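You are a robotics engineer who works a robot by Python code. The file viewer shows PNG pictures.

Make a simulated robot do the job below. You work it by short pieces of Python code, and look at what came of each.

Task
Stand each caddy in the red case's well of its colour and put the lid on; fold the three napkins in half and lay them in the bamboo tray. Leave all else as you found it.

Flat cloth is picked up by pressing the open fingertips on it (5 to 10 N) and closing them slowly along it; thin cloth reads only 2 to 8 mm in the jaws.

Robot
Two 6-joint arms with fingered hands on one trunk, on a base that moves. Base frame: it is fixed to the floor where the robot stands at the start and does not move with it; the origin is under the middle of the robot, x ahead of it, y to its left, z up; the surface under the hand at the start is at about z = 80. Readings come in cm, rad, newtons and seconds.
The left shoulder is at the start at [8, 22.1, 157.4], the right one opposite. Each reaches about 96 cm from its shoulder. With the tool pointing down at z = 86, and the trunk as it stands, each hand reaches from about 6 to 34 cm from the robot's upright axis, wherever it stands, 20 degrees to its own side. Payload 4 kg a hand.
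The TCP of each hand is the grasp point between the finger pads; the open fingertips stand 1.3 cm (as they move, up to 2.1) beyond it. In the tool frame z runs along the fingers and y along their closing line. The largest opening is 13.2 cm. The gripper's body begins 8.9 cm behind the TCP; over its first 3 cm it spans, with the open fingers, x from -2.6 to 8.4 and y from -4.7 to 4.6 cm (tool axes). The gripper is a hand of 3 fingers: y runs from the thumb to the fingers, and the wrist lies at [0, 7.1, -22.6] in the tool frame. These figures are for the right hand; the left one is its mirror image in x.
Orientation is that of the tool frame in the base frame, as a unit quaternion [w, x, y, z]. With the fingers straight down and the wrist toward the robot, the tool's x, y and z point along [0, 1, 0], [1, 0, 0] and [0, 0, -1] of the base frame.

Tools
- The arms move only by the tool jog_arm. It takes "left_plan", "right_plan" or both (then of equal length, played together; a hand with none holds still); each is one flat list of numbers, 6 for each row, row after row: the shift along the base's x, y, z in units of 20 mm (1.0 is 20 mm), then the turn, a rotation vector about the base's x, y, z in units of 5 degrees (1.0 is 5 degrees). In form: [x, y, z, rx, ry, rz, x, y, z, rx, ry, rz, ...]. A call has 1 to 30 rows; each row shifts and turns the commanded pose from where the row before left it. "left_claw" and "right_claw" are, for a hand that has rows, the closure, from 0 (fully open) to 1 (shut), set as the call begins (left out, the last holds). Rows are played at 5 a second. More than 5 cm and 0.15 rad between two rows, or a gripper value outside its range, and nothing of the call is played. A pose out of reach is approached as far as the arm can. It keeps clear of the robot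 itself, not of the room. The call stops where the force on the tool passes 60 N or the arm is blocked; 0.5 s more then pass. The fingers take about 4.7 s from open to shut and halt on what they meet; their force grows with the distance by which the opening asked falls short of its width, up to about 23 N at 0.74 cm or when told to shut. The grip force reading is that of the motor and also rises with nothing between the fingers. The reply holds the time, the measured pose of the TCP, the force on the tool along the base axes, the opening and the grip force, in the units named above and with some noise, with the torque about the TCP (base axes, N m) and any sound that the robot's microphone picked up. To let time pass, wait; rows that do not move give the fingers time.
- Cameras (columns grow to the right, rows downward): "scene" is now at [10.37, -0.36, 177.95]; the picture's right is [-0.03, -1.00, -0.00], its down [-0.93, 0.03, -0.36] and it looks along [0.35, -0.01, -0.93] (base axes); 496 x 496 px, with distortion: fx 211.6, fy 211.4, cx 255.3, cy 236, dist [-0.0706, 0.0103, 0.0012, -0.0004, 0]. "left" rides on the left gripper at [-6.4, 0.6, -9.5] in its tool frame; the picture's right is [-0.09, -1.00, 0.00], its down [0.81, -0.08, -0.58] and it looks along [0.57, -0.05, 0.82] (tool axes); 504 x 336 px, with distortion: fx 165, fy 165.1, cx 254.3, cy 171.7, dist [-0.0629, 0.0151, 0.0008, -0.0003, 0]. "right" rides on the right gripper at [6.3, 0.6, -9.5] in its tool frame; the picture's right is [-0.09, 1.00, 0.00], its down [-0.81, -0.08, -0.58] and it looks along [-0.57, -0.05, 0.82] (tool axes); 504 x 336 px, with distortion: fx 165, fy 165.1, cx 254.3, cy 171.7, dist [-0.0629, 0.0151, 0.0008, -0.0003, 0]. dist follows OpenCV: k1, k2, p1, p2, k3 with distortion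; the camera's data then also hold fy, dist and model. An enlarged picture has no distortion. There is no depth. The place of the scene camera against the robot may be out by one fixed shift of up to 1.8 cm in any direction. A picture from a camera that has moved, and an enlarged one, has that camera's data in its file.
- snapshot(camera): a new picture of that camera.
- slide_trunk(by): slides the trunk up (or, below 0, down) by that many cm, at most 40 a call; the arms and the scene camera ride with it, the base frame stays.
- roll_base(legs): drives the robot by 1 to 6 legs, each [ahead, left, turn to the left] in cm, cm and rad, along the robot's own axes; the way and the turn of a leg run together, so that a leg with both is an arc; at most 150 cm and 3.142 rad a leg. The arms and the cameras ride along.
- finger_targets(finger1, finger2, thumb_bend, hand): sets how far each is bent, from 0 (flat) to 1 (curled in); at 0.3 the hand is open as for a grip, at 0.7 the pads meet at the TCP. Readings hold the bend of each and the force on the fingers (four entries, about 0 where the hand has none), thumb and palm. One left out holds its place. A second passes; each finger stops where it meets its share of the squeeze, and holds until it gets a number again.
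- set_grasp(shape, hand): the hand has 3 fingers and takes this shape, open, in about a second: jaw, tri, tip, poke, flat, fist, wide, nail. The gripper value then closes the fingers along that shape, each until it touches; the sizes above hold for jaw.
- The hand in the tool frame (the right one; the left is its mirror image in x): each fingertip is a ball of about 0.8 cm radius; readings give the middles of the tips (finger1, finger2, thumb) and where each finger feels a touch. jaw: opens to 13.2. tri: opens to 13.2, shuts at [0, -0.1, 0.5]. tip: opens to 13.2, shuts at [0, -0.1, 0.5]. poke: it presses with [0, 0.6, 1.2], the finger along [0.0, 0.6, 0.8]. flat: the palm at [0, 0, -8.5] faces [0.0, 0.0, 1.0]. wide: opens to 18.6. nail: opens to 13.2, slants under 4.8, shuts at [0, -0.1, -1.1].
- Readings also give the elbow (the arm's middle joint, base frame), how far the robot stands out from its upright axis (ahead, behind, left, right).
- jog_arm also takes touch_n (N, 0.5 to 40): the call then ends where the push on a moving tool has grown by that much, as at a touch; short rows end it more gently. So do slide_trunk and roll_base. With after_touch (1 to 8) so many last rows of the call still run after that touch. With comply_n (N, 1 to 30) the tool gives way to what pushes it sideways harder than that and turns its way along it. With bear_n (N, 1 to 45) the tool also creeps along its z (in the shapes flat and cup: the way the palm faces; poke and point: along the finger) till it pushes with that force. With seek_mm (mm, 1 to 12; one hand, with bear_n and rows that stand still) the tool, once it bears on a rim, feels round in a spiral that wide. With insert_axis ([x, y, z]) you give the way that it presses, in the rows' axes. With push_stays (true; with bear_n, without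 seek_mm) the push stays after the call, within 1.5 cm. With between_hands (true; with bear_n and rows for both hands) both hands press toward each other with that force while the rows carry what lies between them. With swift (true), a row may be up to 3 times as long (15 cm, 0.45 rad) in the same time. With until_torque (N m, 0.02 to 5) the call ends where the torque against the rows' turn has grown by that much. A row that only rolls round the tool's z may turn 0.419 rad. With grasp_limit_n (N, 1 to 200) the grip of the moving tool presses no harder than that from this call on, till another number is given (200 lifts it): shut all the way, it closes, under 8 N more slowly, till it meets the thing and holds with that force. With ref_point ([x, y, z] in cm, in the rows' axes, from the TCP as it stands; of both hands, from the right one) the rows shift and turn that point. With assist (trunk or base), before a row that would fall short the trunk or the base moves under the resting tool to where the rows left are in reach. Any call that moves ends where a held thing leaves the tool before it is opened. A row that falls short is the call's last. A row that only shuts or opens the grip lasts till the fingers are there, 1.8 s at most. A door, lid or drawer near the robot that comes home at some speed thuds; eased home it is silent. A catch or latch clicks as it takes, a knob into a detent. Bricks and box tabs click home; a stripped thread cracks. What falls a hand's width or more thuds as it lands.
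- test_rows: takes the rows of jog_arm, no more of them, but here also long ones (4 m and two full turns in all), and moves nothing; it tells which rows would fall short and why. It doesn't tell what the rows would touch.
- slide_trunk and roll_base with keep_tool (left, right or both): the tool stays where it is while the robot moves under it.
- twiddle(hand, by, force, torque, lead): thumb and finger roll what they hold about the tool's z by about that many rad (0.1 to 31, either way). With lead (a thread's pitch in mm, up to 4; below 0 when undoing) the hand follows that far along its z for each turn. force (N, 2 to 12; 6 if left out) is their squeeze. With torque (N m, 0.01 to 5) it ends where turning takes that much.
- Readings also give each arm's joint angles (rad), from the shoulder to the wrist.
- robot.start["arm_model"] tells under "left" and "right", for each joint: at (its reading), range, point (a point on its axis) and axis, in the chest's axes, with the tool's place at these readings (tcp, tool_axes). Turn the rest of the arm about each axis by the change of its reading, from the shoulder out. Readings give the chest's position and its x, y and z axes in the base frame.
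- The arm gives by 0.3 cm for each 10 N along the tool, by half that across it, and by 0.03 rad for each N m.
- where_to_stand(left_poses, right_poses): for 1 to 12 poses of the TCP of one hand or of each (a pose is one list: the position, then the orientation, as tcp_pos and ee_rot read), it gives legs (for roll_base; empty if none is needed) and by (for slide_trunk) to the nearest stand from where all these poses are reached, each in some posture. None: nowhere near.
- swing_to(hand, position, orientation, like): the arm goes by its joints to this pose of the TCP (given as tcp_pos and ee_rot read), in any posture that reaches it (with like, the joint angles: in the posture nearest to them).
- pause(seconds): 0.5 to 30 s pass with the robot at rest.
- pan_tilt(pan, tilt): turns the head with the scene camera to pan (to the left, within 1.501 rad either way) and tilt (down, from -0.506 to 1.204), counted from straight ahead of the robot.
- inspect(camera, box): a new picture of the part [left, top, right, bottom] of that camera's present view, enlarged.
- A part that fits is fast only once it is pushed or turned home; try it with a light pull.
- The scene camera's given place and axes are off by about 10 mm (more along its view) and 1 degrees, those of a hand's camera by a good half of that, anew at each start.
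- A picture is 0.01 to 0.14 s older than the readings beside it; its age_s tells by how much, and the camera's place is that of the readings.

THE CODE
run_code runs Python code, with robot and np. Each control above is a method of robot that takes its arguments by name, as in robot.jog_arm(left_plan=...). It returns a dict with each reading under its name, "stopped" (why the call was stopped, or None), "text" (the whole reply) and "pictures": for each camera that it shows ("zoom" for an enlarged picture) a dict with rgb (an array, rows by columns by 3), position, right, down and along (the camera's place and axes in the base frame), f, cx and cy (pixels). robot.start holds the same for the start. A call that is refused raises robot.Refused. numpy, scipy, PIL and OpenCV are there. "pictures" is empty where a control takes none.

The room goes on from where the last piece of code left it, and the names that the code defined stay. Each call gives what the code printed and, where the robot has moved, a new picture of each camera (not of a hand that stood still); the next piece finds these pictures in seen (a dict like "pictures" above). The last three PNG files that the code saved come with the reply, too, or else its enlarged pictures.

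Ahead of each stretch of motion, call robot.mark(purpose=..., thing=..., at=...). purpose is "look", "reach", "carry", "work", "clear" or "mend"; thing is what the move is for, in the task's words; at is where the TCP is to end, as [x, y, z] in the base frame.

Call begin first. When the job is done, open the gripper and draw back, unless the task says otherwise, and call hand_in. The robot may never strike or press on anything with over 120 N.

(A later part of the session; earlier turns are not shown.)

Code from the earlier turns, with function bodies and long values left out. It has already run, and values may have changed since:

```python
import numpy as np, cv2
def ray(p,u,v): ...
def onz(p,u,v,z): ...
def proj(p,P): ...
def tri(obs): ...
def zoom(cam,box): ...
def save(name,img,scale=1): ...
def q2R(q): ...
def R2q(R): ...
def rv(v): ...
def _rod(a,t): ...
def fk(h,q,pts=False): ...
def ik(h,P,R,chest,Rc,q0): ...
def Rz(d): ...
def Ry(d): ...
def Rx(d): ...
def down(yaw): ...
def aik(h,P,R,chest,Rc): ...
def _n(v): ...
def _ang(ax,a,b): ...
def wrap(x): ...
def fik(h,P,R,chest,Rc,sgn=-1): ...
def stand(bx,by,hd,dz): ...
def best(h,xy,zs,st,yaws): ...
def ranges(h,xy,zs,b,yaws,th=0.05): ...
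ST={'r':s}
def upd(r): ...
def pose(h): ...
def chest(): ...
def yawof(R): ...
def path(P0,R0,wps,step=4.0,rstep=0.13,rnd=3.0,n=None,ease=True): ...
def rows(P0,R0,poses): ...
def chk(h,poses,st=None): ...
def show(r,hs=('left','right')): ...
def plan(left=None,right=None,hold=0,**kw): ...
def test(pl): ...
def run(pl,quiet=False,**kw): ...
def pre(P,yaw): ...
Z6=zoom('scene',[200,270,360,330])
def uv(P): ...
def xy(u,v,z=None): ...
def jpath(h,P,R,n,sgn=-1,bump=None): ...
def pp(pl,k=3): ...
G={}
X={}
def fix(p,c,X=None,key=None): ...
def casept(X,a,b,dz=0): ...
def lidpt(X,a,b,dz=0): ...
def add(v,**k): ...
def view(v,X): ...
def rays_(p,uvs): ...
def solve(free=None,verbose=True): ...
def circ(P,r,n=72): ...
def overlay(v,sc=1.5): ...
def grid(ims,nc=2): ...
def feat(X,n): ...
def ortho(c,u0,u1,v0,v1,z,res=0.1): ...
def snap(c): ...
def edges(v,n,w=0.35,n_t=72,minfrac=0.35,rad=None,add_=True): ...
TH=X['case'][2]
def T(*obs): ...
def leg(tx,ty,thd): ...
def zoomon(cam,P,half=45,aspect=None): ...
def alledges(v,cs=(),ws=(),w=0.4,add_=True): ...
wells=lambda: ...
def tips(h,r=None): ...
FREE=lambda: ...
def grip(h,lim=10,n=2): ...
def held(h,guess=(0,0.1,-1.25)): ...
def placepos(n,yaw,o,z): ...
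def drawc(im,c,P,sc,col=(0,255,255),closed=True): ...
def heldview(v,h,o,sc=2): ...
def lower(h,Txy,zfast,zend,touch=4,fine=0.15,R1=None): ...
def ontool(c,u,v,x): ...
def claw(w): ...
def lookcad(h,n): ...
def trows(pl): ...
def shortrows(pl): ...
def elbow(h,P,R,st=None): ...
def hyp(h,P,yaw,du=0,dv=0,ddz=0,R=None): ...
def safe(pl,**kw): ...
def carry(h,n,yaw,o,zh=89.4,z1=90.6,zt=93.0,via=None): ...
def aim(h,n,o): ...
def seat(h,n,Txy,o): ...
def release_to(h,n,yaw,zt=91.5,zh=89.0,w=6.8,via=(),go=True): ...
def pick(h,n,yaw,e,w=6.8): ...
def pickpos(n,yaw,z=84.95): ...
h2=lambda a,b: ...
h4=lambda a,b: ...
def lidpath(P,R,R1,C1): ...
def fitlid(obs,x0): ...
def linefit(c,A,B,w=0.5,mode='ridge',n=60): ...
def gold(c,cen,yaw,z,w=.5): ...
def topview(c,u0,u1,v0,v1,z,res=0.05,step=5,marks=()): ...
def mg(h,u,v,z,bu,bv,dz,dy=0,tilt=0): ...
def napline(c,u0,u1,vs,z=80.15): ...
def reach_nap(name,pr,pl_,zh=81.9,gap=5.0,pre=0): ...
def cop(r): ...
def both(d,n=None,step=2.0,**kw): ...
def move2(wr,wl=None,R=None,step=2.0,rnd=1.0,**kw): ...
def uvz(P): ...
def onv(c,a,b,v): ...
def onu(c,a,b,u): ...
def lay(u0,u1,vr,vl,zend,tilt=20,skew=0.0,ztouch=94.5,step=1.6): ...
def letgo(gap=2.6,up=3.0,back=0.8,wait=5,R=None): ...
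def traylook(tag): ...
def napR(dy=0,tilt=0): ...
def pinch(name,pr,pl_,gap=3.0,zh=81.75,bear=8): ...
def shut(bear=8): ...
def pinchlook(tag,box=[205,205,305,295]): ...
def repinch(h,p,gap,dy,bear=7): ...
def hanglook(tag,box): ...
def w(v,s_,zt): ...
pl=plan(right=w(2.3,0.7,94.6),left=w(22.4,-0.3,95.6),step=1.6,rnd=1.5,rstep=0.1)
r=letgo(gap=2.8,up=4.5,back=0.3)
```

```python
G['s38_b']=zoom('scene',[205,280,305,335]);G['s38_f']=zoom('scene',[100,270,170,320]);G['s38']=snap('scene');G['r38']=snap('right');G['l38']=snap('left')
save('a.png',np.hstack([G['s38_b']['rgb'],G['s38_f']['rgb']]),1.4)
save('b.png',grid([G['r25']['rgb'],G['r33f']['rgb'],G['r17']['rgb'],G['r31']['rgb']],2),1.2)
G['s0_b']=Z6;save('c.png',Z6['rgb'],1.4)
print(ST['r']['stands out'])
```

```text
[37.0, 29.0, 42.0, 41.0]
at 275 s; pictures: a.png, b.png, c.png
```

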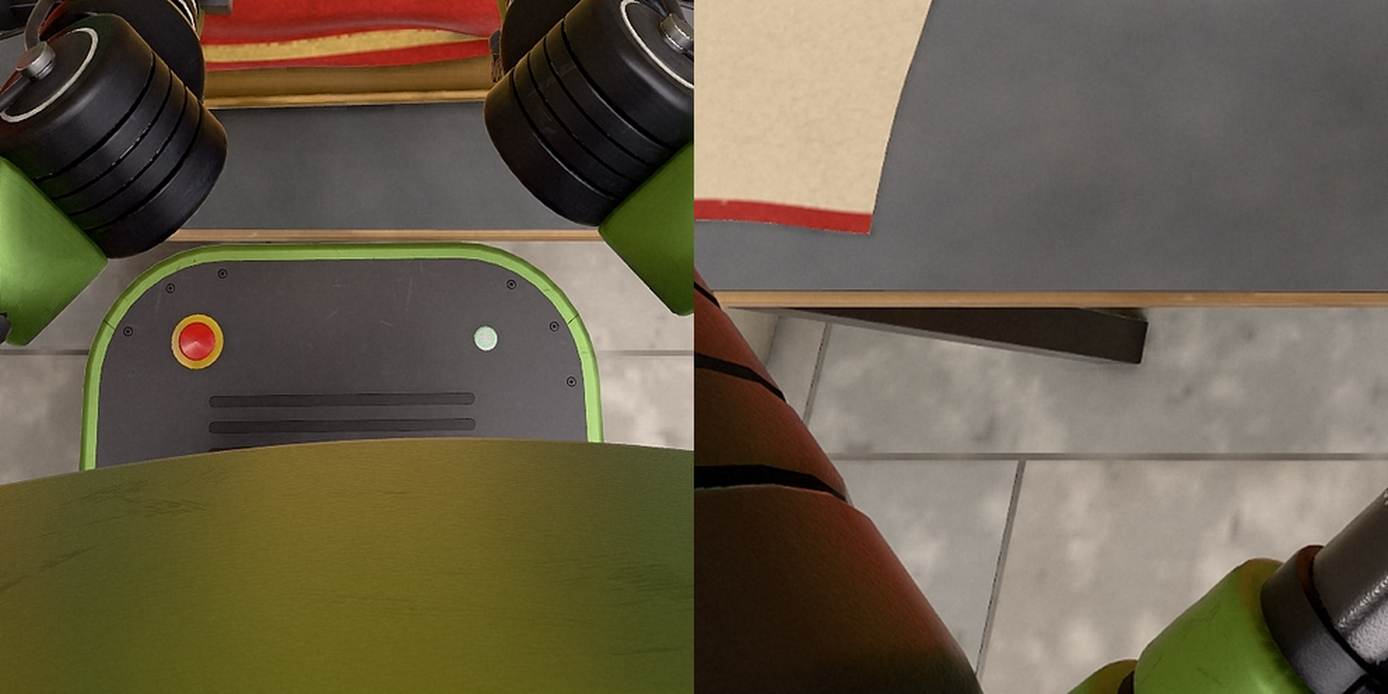

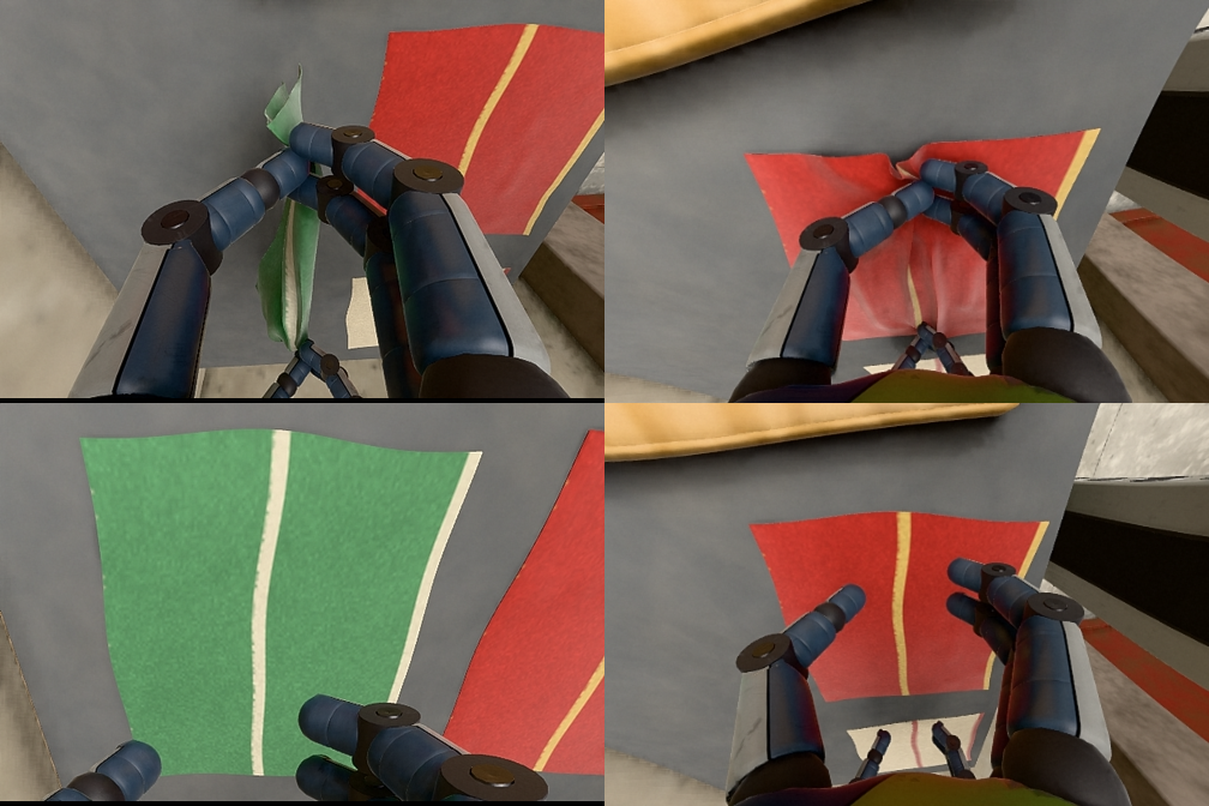

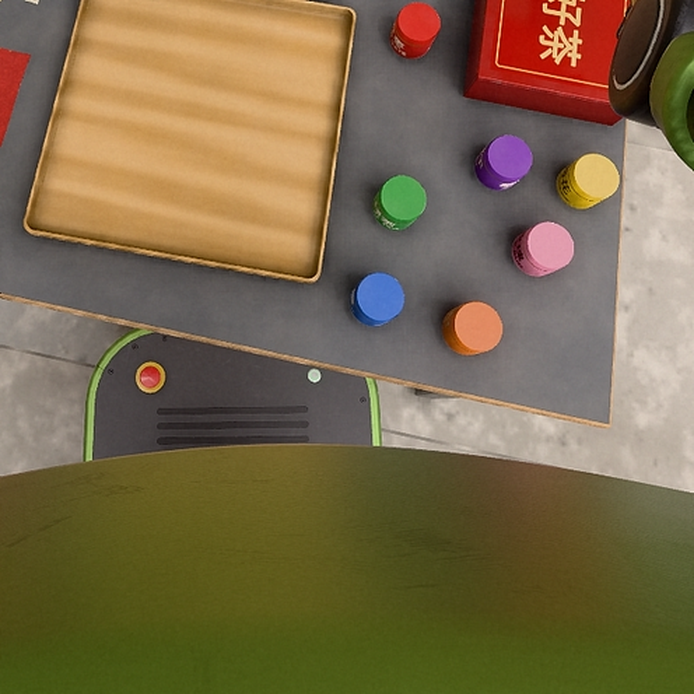

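```python
k=1.4
c1=view('s38_b',X);c0=view('s0_b',X)
for z in (10,20,25,30,35):
    print(z,np.linalg.norm(onz(c1,197/k,341/k,z)-onz(c1,486/k,338/k,z)),np.linalg.norm(onz(c0,150/k,377/k,z)-onz(c0,314/k,376/k,z)),
      'front',uv(onz(c1,340/k,243/k,z))-uv(np.array(ST['r']['robot x, y, heading'][:2])),'sides',uv(onz(c1,80/k,450/k,z))[1]-12,uv(onz(c1,604/k,430/k,z))[1]-12)
c=view('s38_f',X);print('leg',[uv(onz(c,(a-694)/k,b/k,0)) for a,b in [(1142,363),(1148,322)]])
print('wall foot',[uv(onz(c,(a-694)/k,b/k,0)) for a,b in [(778,318),(768,362)]])
c=view('r1',X);print('left wall',[uv(onz(c,280+a/3,b/3,0)) for a,b in [(365,487),(470,418)]],'pillar',[uv(onz(c,280+a/3,b/3,0)) for a,b in [(453,372),(580,277)]])
for bu,bv in ((-12,78),(-13,80),(-14,80)):
    print(bu,bv,[(mg('right',33.2,72.2,z,bu,bv,-13),mg('left',33.3,92.3,z,bu,bv,-13)) for z in (81.4,97)])
    st=stand(*xy(bu,bv),TH,-13)
    for z in (81.4,97): print('   left elbow',uvz(st[0]+st[1]@elbow('left',xy(33.3,92.3,z),napR(),st)[0]))
```

```text
10 29.82610533067595 29.488624982941882 front [25.68  0.17] sides 26.424713030945462 -26.41361512833824
20 27.925503371323224 27.753001319250178 front [24.64  0.23] sides 24.80474262378995 -24.66658106356993
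25 26.975202391646867 26.885189487404322 front [24.12  0.25] sides 23.99475742021219 -23.79306403118577
30 26.0249014119705 26.017377655558466 front [23.6   0.28] sides 23.184772216634435 -22.919546998801618
35 25.074600432294144 25.149565823712617 front [23.07  0.31] sides 22.374787013056682 -22.04602996641746
leg [array([21. , 96.7]), array([24.3 , 96.79])]
wall foot [array([ 24.99, 127.58]), array([ 21.46, 127.53])]
left wall [array([ -0.44, 127.48]), array([-29.68, 129.74])] pillar [array([-31.97, 111.55]), array([-59.6 , 111.18])]
-12 78 [(0.46, 0.18), (0.3, 0.09)]
   left elbow [ -6.78 100.86 106.8 ]
   left elbow [ -4.45 100.26 106.68]
-13 80 [(0.39, 0.24), (0.24, 0.13)]
   left elbow [ -6.31 102.56 106.71]
   left elbow [ -4.   101.84 106.69]
-14 80 [(0.38, 0.23), (0.23, 0.13)]
   left elbow [ -6.4  102.27 106.68]
   left elbow [ -4.1  101.57 106.72]
at 275 s; pictures: none, as the robot has not moved
```

```python
robot.mark(purpose='reach',thing='cream napkin',at=list(xy(33.3,72.2,81.5)))
r=upd(robot.roll_base(legs=[leg(*xy(-6.5,80.5),TH)]));show(r);print(uv(np.array(r['robot x, y, heading'][:2])),uv(pose('right')[0]),uv(pose('left')[0]))
G['r39']=snap('right');G['l39']=snap('left');G['s39']=zoom('scene',[195,195,310,295])
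for v in ('s39','r39','l39'): print(v,napline(view(v,X),17.5,49,(72.1,92.3)))
save('a.png',topview(view('s39',X),15,50,64,100,80.15,0.045))
G['s39t']=zoom('scene',[350,180,470,290])
```

```text
t 278.9 stopped: None
  left [40.75 83.82 87.13] yaw 168.6 tilt 7.4 F [0.8, -0.8, -1.3] M [0.11, 0.08, 0.04] w 2.57 g 0.0 ff [0.1, 0.0, 0.0, 0.1, 0.0, 0.0]
  right [37.72 63.92 87.1 ] yaw 168.8 tilt 7.4 F [0.1, 0.0, 0.2] M [0.02, 0.0, 0.01] w 2.65 g 0.1 ff [0.0, 0.1, 0.0, 0.0, 0.2, 0.1]
[-6.91 80.56] [24.18 70.17] [23.17 90.27]
s39 [(72.1, array([20.14, 20.94, 26.86, 27.48, 29.34, 32.84, 33.72, 46.  ])), (92.3, array([18.12, 20.82, 21.6 , 23.68, 27.22, 27.64, 28.58, 28.96, 29.7 , 31.52, 32.78, 33.2 , 34.18, 36.04, 36.92, 46.02]))]
r39 [(72.1, array([20.18, 23.22, 32.78, 33.64, 45.94])), (92.3, array([17.74, 20.24, 21.14, 33.08, 34.08, 41.5 ]))]
l39 [(72.1, array([19.94, 20.88, 32.74, 33.68, 39.1 ])), (92.3, array([17.72, 20.26, 21.14, 33.14, 34.06, 46.04]))]
at 279 s; pictures: scene, right, left, a.png
```

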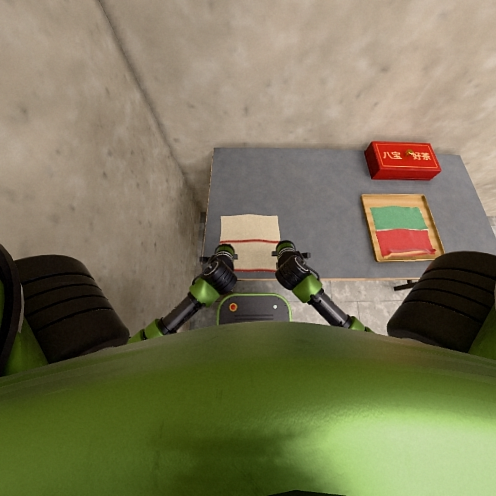

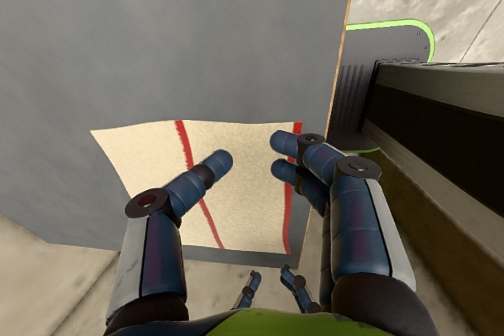

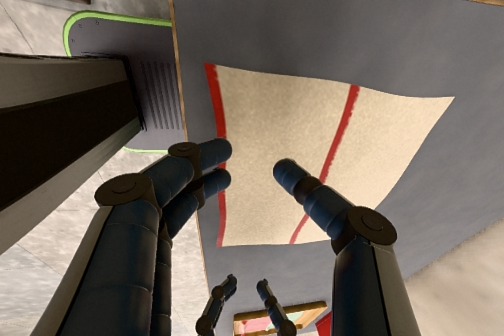

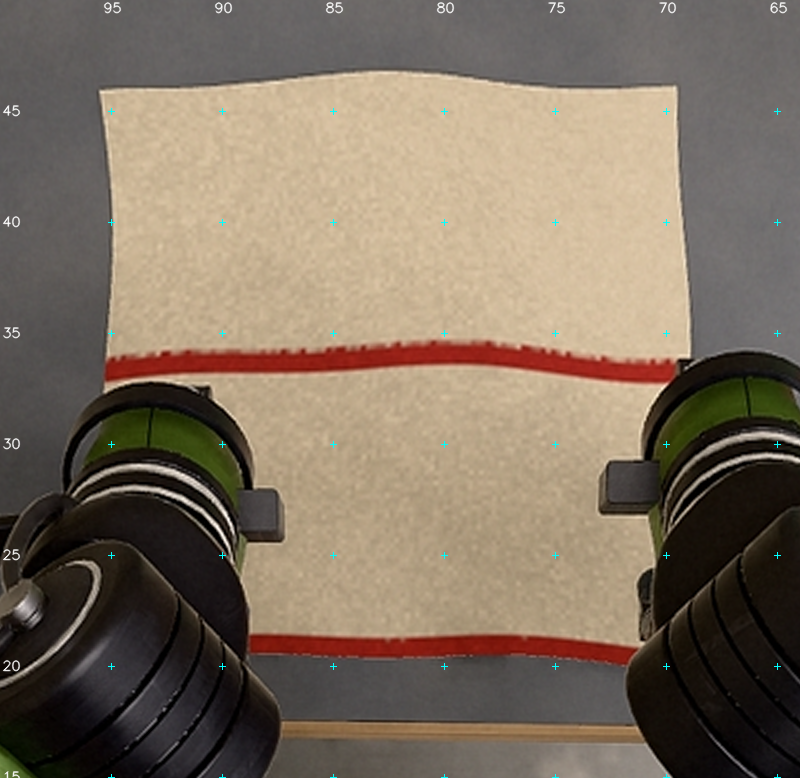

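```python
r=pinch('cream',(33.25,72.1),(33.4,92.2),gap=3.9,bear=7)
r=shut(7)
pinchlook('40',[200,195,305,290])
```

```text
plan left 11 min margin 0.31 at 8/11, end 0.32, max joint step 0.08
  plan right 11 min margin 0.39 at 0/11, end 0.47, max joint step 0.05
t 282.2 stopped: None
  left [51.2  83.74 81.75] yaw 168.1 tilt 0.4 F [0.5, -0.3, -0.3] M [0.04, 0.07, 0.02] w 3.64 g 0.1 ff [0.0, 0.0, 0.1, 0.1, 0.1, 0.0]
  right [47.02 64.06 81.76] yaw 168.2 tilt 0.5 F [-0.1, -0.1, -0.2] M [0.01, -0.04, 0.01] w 3.73 g 0.1 ff [0.1, 0.1, 0.1, 0.0, 0.1, 0.1]
t 283.6 stopped: None
  left [51.2  83.71 81.47] yaw 168.1 tilt 0.2 F [0.6, 0.0, 7.3] M [0.17, -0.09, 0.05] w 3.91 g 0.0 ff [0.0, 0.0, 0.0, 0.0, 0.1, 0.1]
  right [47.03 64.05 81.45] yaw 168.2 tilt 0.2 F [-1.7, -1.5, 8.2] M [0.03, 0.05, 0.04] w 3.83 g 0.0 ff [0.0, 0.1, 0.0, 0.0, 0.0, 0.0]
   left Fz 7.6 centre of push u 1.7 v 2.1 None
   right Fz 8.4 centre of push u -1.1 v 0.0 None
[33.27 72.16] [33.43 92.26]
t 288.2 stopped: None
  left [51.16 83.7  81.35] yaw 168.1 tilt 0.2 F [0.0, -0.5, 6.2] M [0.22, 0.1, 0.04] w 0.67 g 22.4 ff [0.0, 0.0, 0.0, 0.1, 0.1, 0.0]
  right [46.99 64.08 81.23] yaw 168.2 tilt 0.5 F [-1.7, -0.5, 6.8] M [0.05, 0.06, 0.04] w 0.52 g 22.0 ff [0.0, 0.0, 0.0, 0.0, 0.1, 0.0]
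   left Fz 6.5 centre of push u -1.0 v 2.6 None
   right Fz 7.0 centre of push u -1.5 v 0.3 None
[[-1.16, 0.11, 0.37], [1.26, 0.72, 0.21], [-0.01, -0.77, 0.11]] [[1.24, 1.36, 0.31], [-1.21, 1.52, 0.32], [-0.08, 0.66, -0.11]]
at 288 s; pictures: scene, right, left, a.png, b.png
```

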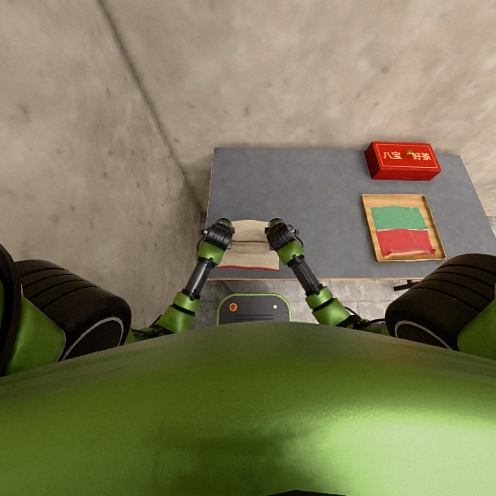

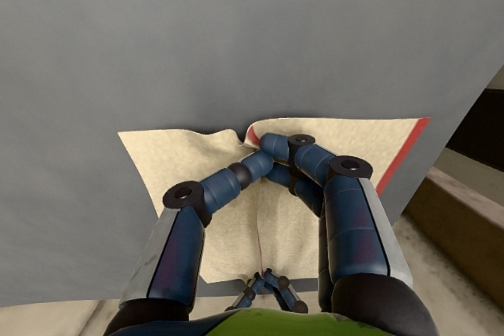

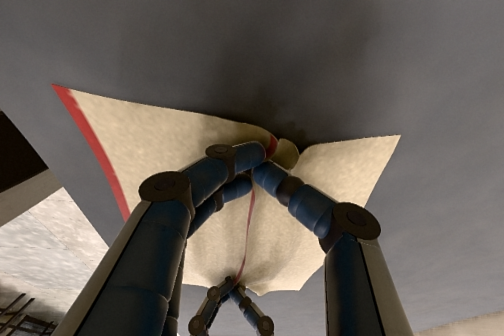

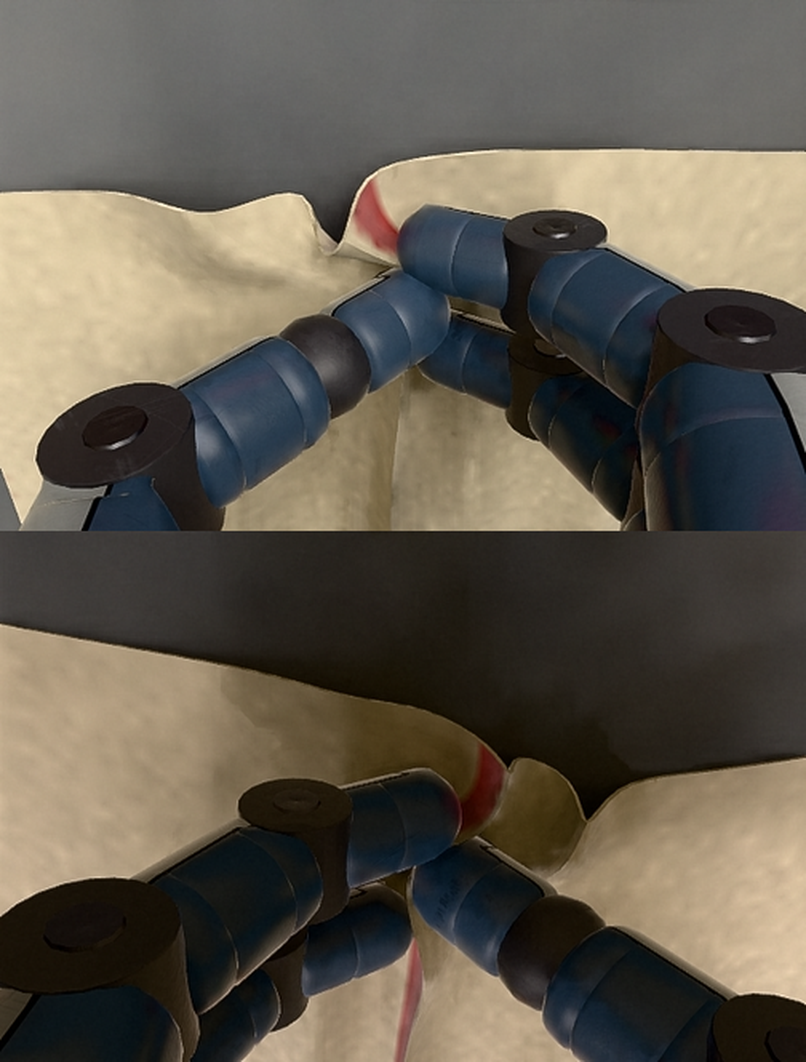

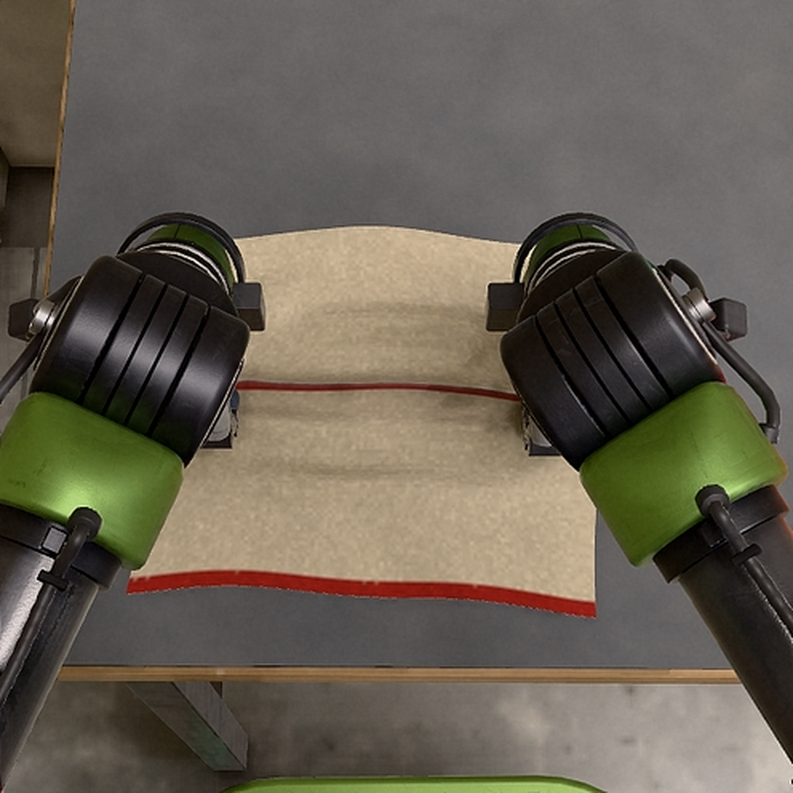

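```python
robot.mark(purpose='work',thing='cream napkin',at=list(xy(49,72.2,98.5)))
r=move2([(33.6,72.2,88),(36,72.2,95.8),(49.6,72.2,98.8)],[(33.2,92.2,88),(35.4,92.2,95.8),(48.6,92.3,98.8)],R=napR(0),step=2.0,rnd=2.0)
print(r['left_fingertips'],r['right_fingertips'])
hanglook('41',[200,160,305,260])
```

```text
plan left 18 min margin 0.08 at 17/18, end 0.08, max joint step 0.06
  plan right 18 min margin 0.14 at 17/18, end 0.14, max joint step 0.06
t 292.3 stopped: None
  left [66.1  80.72 98.5 ] yaw 168.6 tilt 0.9 F [0.3, -1.5, -1.1] M [0.2, 0.01, 0.04] w 0.43 g 22.2 ff [0.0, 0.0, 0.0, 0.0, 0.0, 0.0]
  right [63.08 60.81 98.53] yaw 168.2 tilt 0.6 F [-0.6, -0.3, -0.4] M [0.07, -0.1, 0.01] w 0.31 g 22.1 ff [0.1, 0.0, 0.1, 0.0, 0.1, 0.0]
[[-1.21, 0.1, 0.45], [1.26, 0.64, 0.25], [-0.01, -0.77, 0.11]] [[1.2, 1.06, 0.26], [-1.14, 1.52, 0.4], [-0.04, 0.81, -0.09]]
at 293 s; pictures: scene, right, left, a.png, b.png
```

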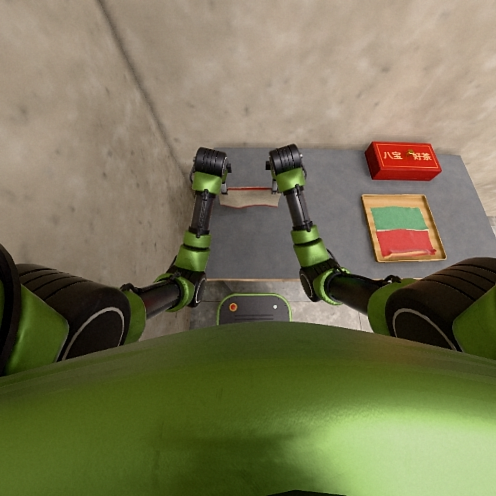

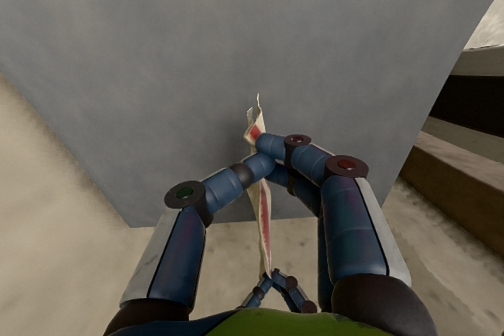

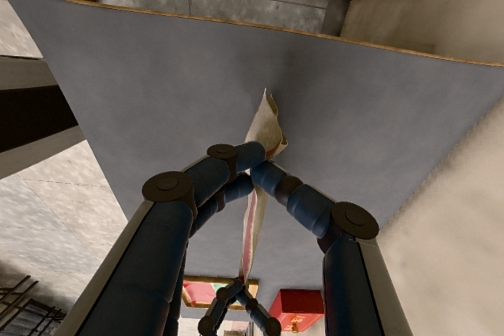

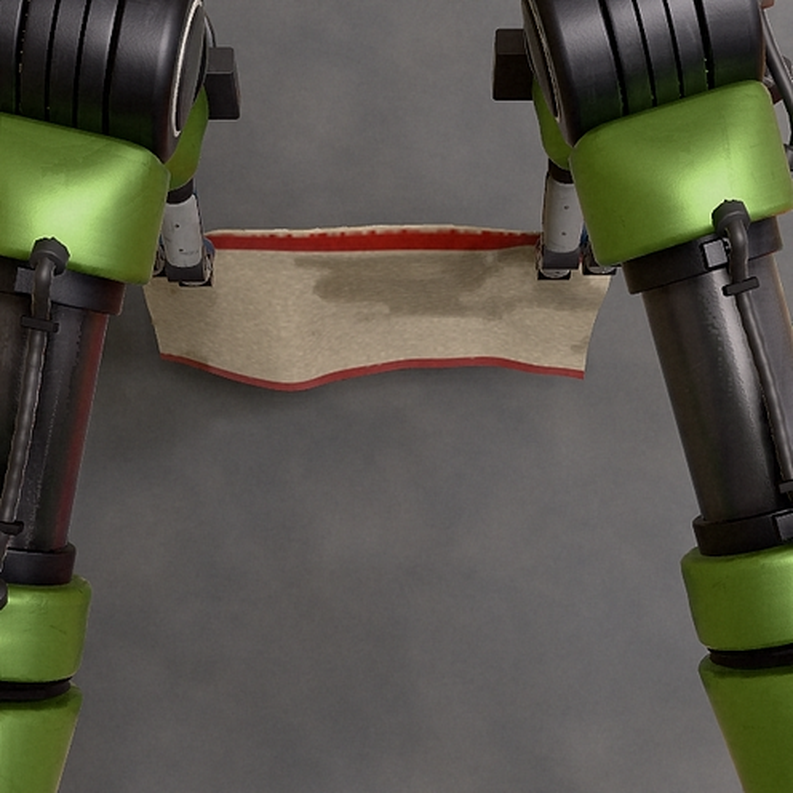

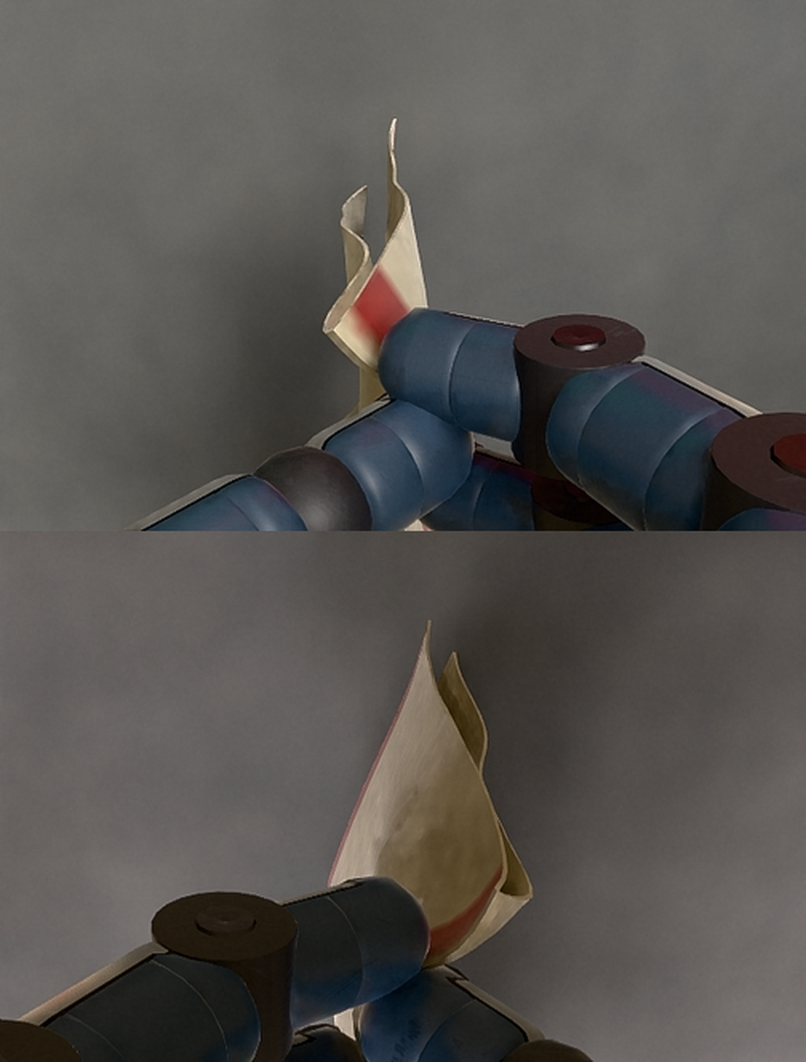

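```python
k=1.6
for nm,o_ in dict(NL=[('s41',161/k,358/k),('l41',429/k,90/k)],NR=[('s41',584/k,378/k),('r41',394/k,119/k)]).items():
    P,e=T(*o_);print(nm,uvz(P),e)
robot.mark(purpose='carry',thing='cream napkin',at=list(xy(41,2.1,83.4)))
r=upd(robot.roll_base(legs=[leg(*xy(-3.2,12.3),TH)]));show(r);print(uv(np.array(r['robot x, y, heading'][:2])),uv(pose('right')[0]),uv(pose('left')[0]))
hanglook('42',[200,160,310,285])
```

```text
NL [49.81 95.28 84.21] [0.18, 0.18]
NR [48.34 70.04 84.43] [0.03, 0.03]
t 297.0 stopped: None
  left [56.48 13.3  98.5 ] yaw 168.9 tilt 1.0 F [0.6, -0.7, -1.3] M [0.1, 0.07, 0.0] w 0.43 g 21.5 ff [0.1, 0.1, 0.0, 0.0, 0.1, 0.0]
  right [53.57 -6.65 98.56] yaw 168.6 tilt 0.6 F [-0.4, -0.5, -0.3] M [0.15, -0.13, 0.01] w 0.31 g 22.2 ff [0.0, 0.0, 0.0, 0.0, 0.0, 0.0]
[-3.1  11.98] [53.82  4.19] [52.68 24.32]
at 297 s; pictures: scene, right, left, a.png, b.png
```

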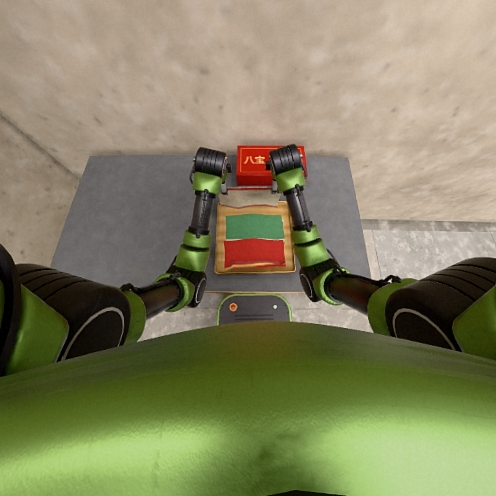

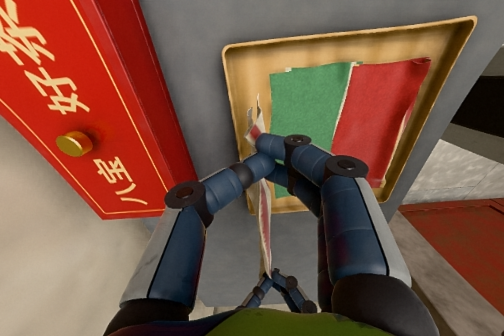

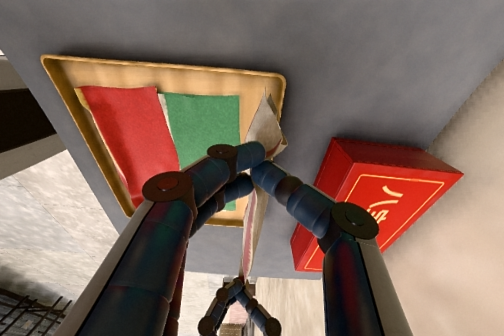

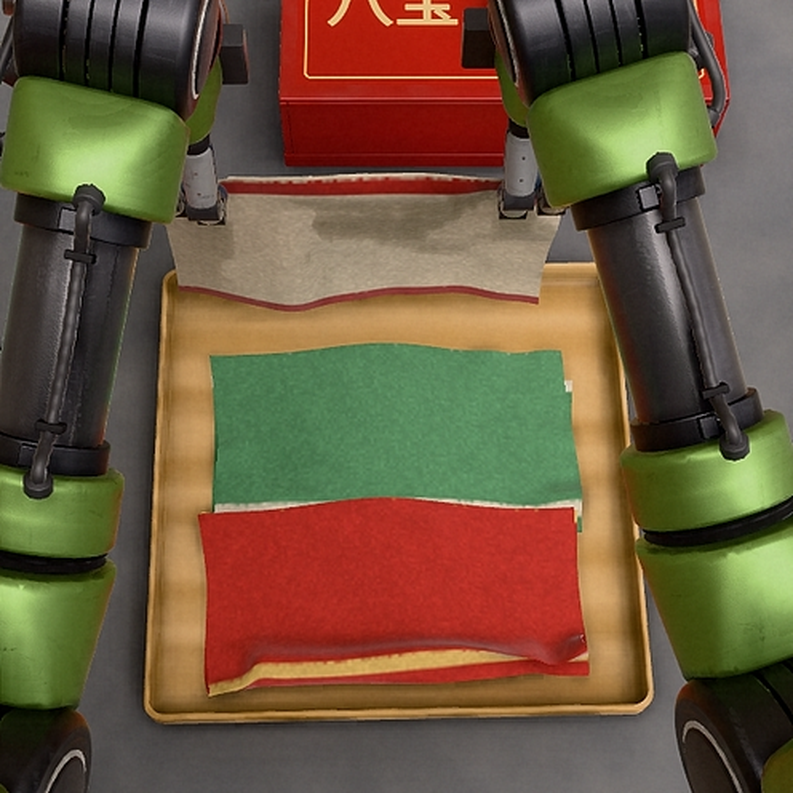

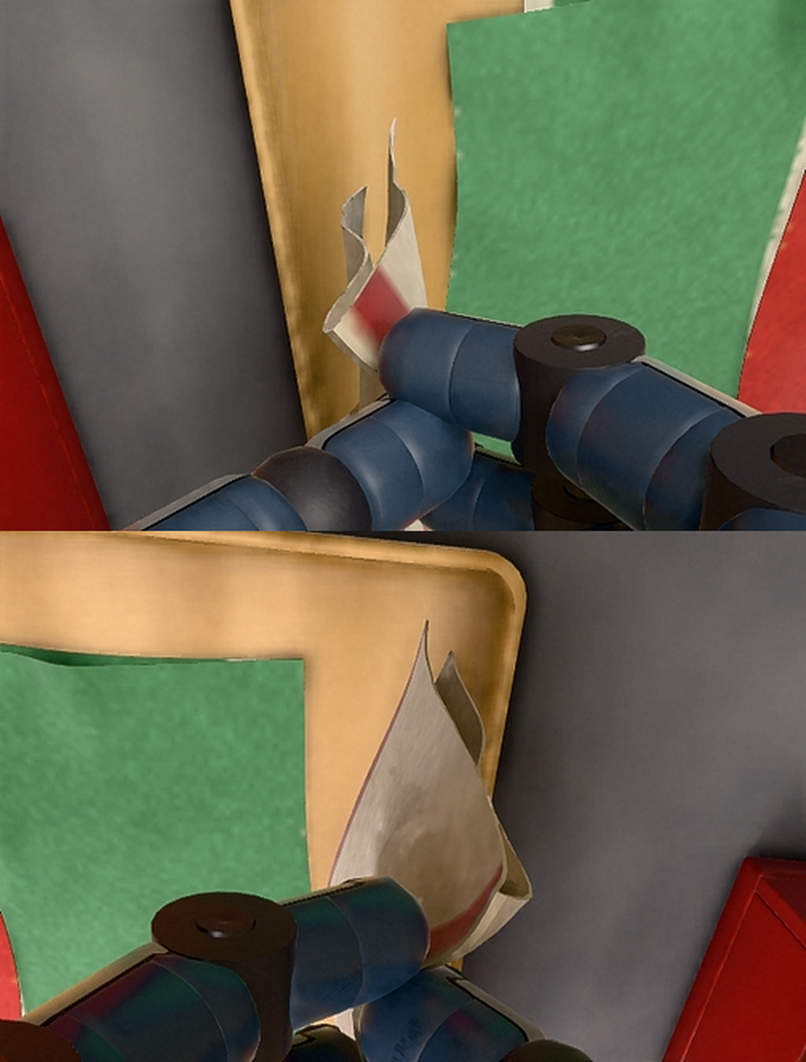

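```python
def w(v,s_): return [(xy(53.2+s_,v,95.4),napR(0)),(xy(41.8+s_,v,84.2),napR(0,10)),(xy(39.6+s_,v,83.1),napR(0,10))]
pl=plan(right=w(2.1,0.6),left=w(22.2,-0.5),step=1.6,rnd=1.2,rstep=0.1)
r=safe(pl)
traylook('43')
G['r43']=zoom('right',[80,50,380,280]);G['l43']=zoom('left',[130,50,430,280]);save('b.png',grid([G['r43']['rgb'],G['l43']['rgb']],1),1.8)
```

```text
plan left 18 min margin 0.09 at 0/18, end 0.53, max joint step 0.05
  plan right 18 min margin 0.13 at 3/18, end 0.50, max joint step 0.05
t 301.0 stopped: None
  left [42.74 13.79 83.13] yaw 168.4 tilt 9.7 F [0.1, -0.5, -0.4] M [0.08, -0.02, 0.04] w 0.43 g 21.7 ff [0.0, 0.1, 0.0, 0.0, 0.0, 0.0]
  right [39.82 -6.13 83.06] yaw 168.4 tilt 9.6 F [0.0, 0.2, -0.2] M [-0.02, -0.05, 0.02] w 0.07 g 22.4 ff [0.1, 0.0, 0.0, 0.0, 0.0, 0.0]
at 301 s; pictures: scene, right, left, a.png, b.png
```

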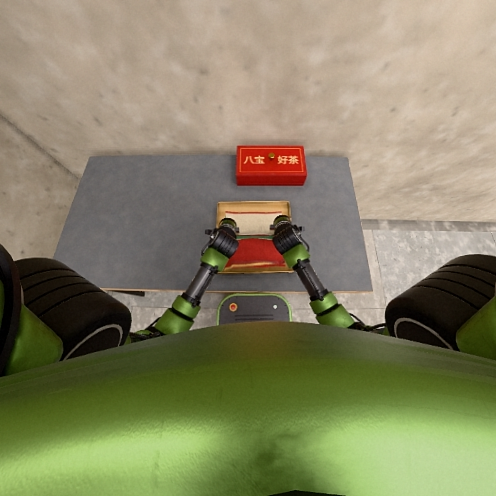

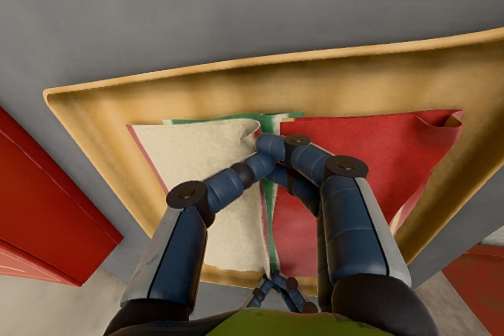

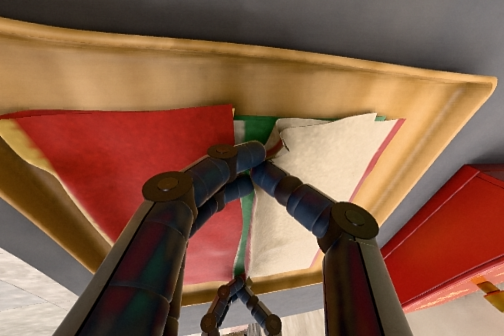

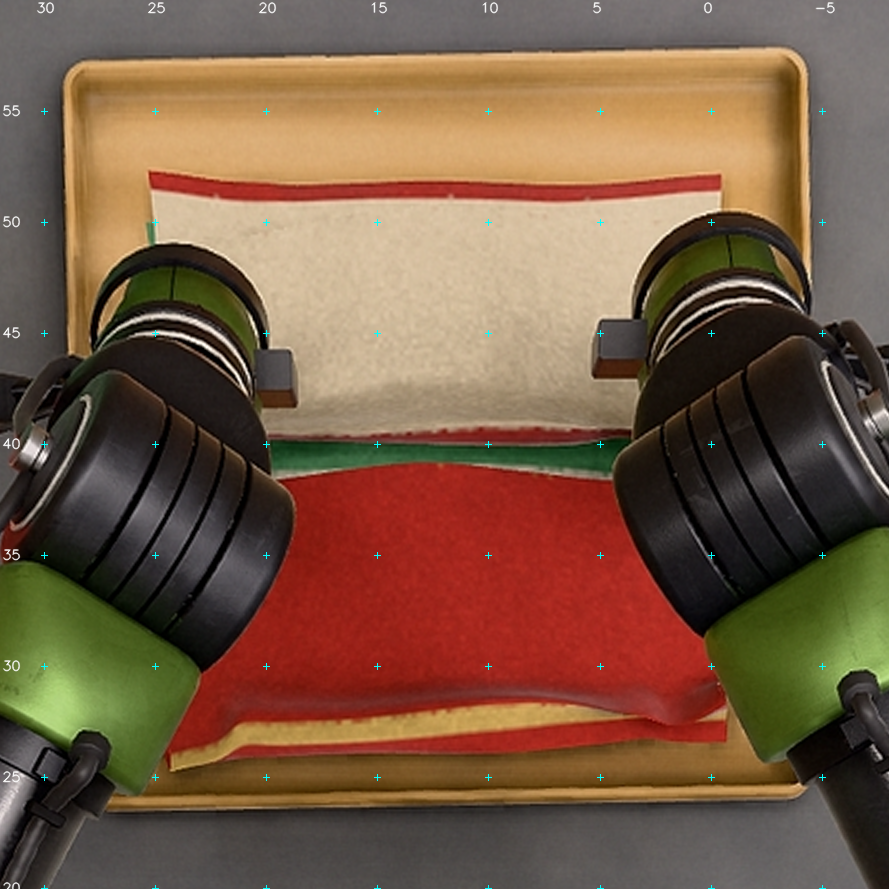

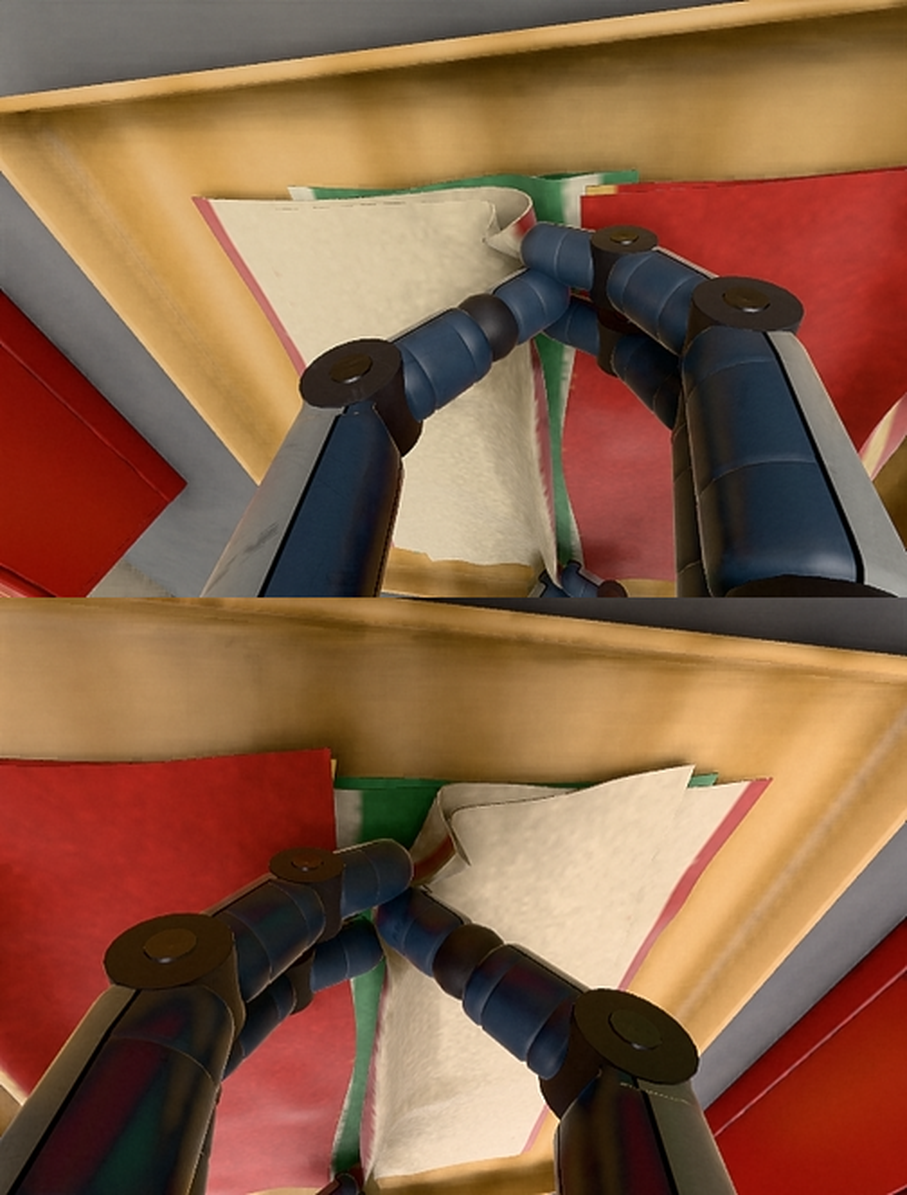

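```python
robot.mark(purpose='work',thing='cream napkin',at=list(xy(42.6,2.1,83.4)))
r=move2([(41.6,2.0,84.2),(42.7,2.0,83.6)],[(40.6,22.1,84.2),(41.9,22.1,83.6)],step=0.6,rnd=0.6)
traylook('44')
G['r44']=zoom('right',[100,70,330,230]);G['l44']=zoom('left',[190,70,420,230]);save('b.png',grid([G['r44']['rgb'],G['l44']['rgb']],1),1.8)
```

```text
plan left 7 min margin 0.46 at 6/7, end 0.46, max joint step 0.02
  plan right 7 min margin 0.44 at 6/7, end 0.44, max joint step 0.02
t 302.7 stopped: None
  left [45.46 13.21 83.58] yaw 168.5 tilt 9.6 F [0.4, -1.0, -0.6] M [0.15, 0.03, 0.06] w 0.43 g 21.9 ff [0.1, 0.0, 0.0, 0.0, 0.0, 0.1]
  right [42.19 -6.61 83.59] yaw 168.4 tilt 9.6 F [-0.3, 0.4, 0.0] M [-0.04, -0.05, 0.0] w 0.07 g 21.8 ff [0.1, 0.0, 0.0, 0.0, 0.0, 0.0]
at 303 s; pictures: scene, right, left, a.png, b.png
```

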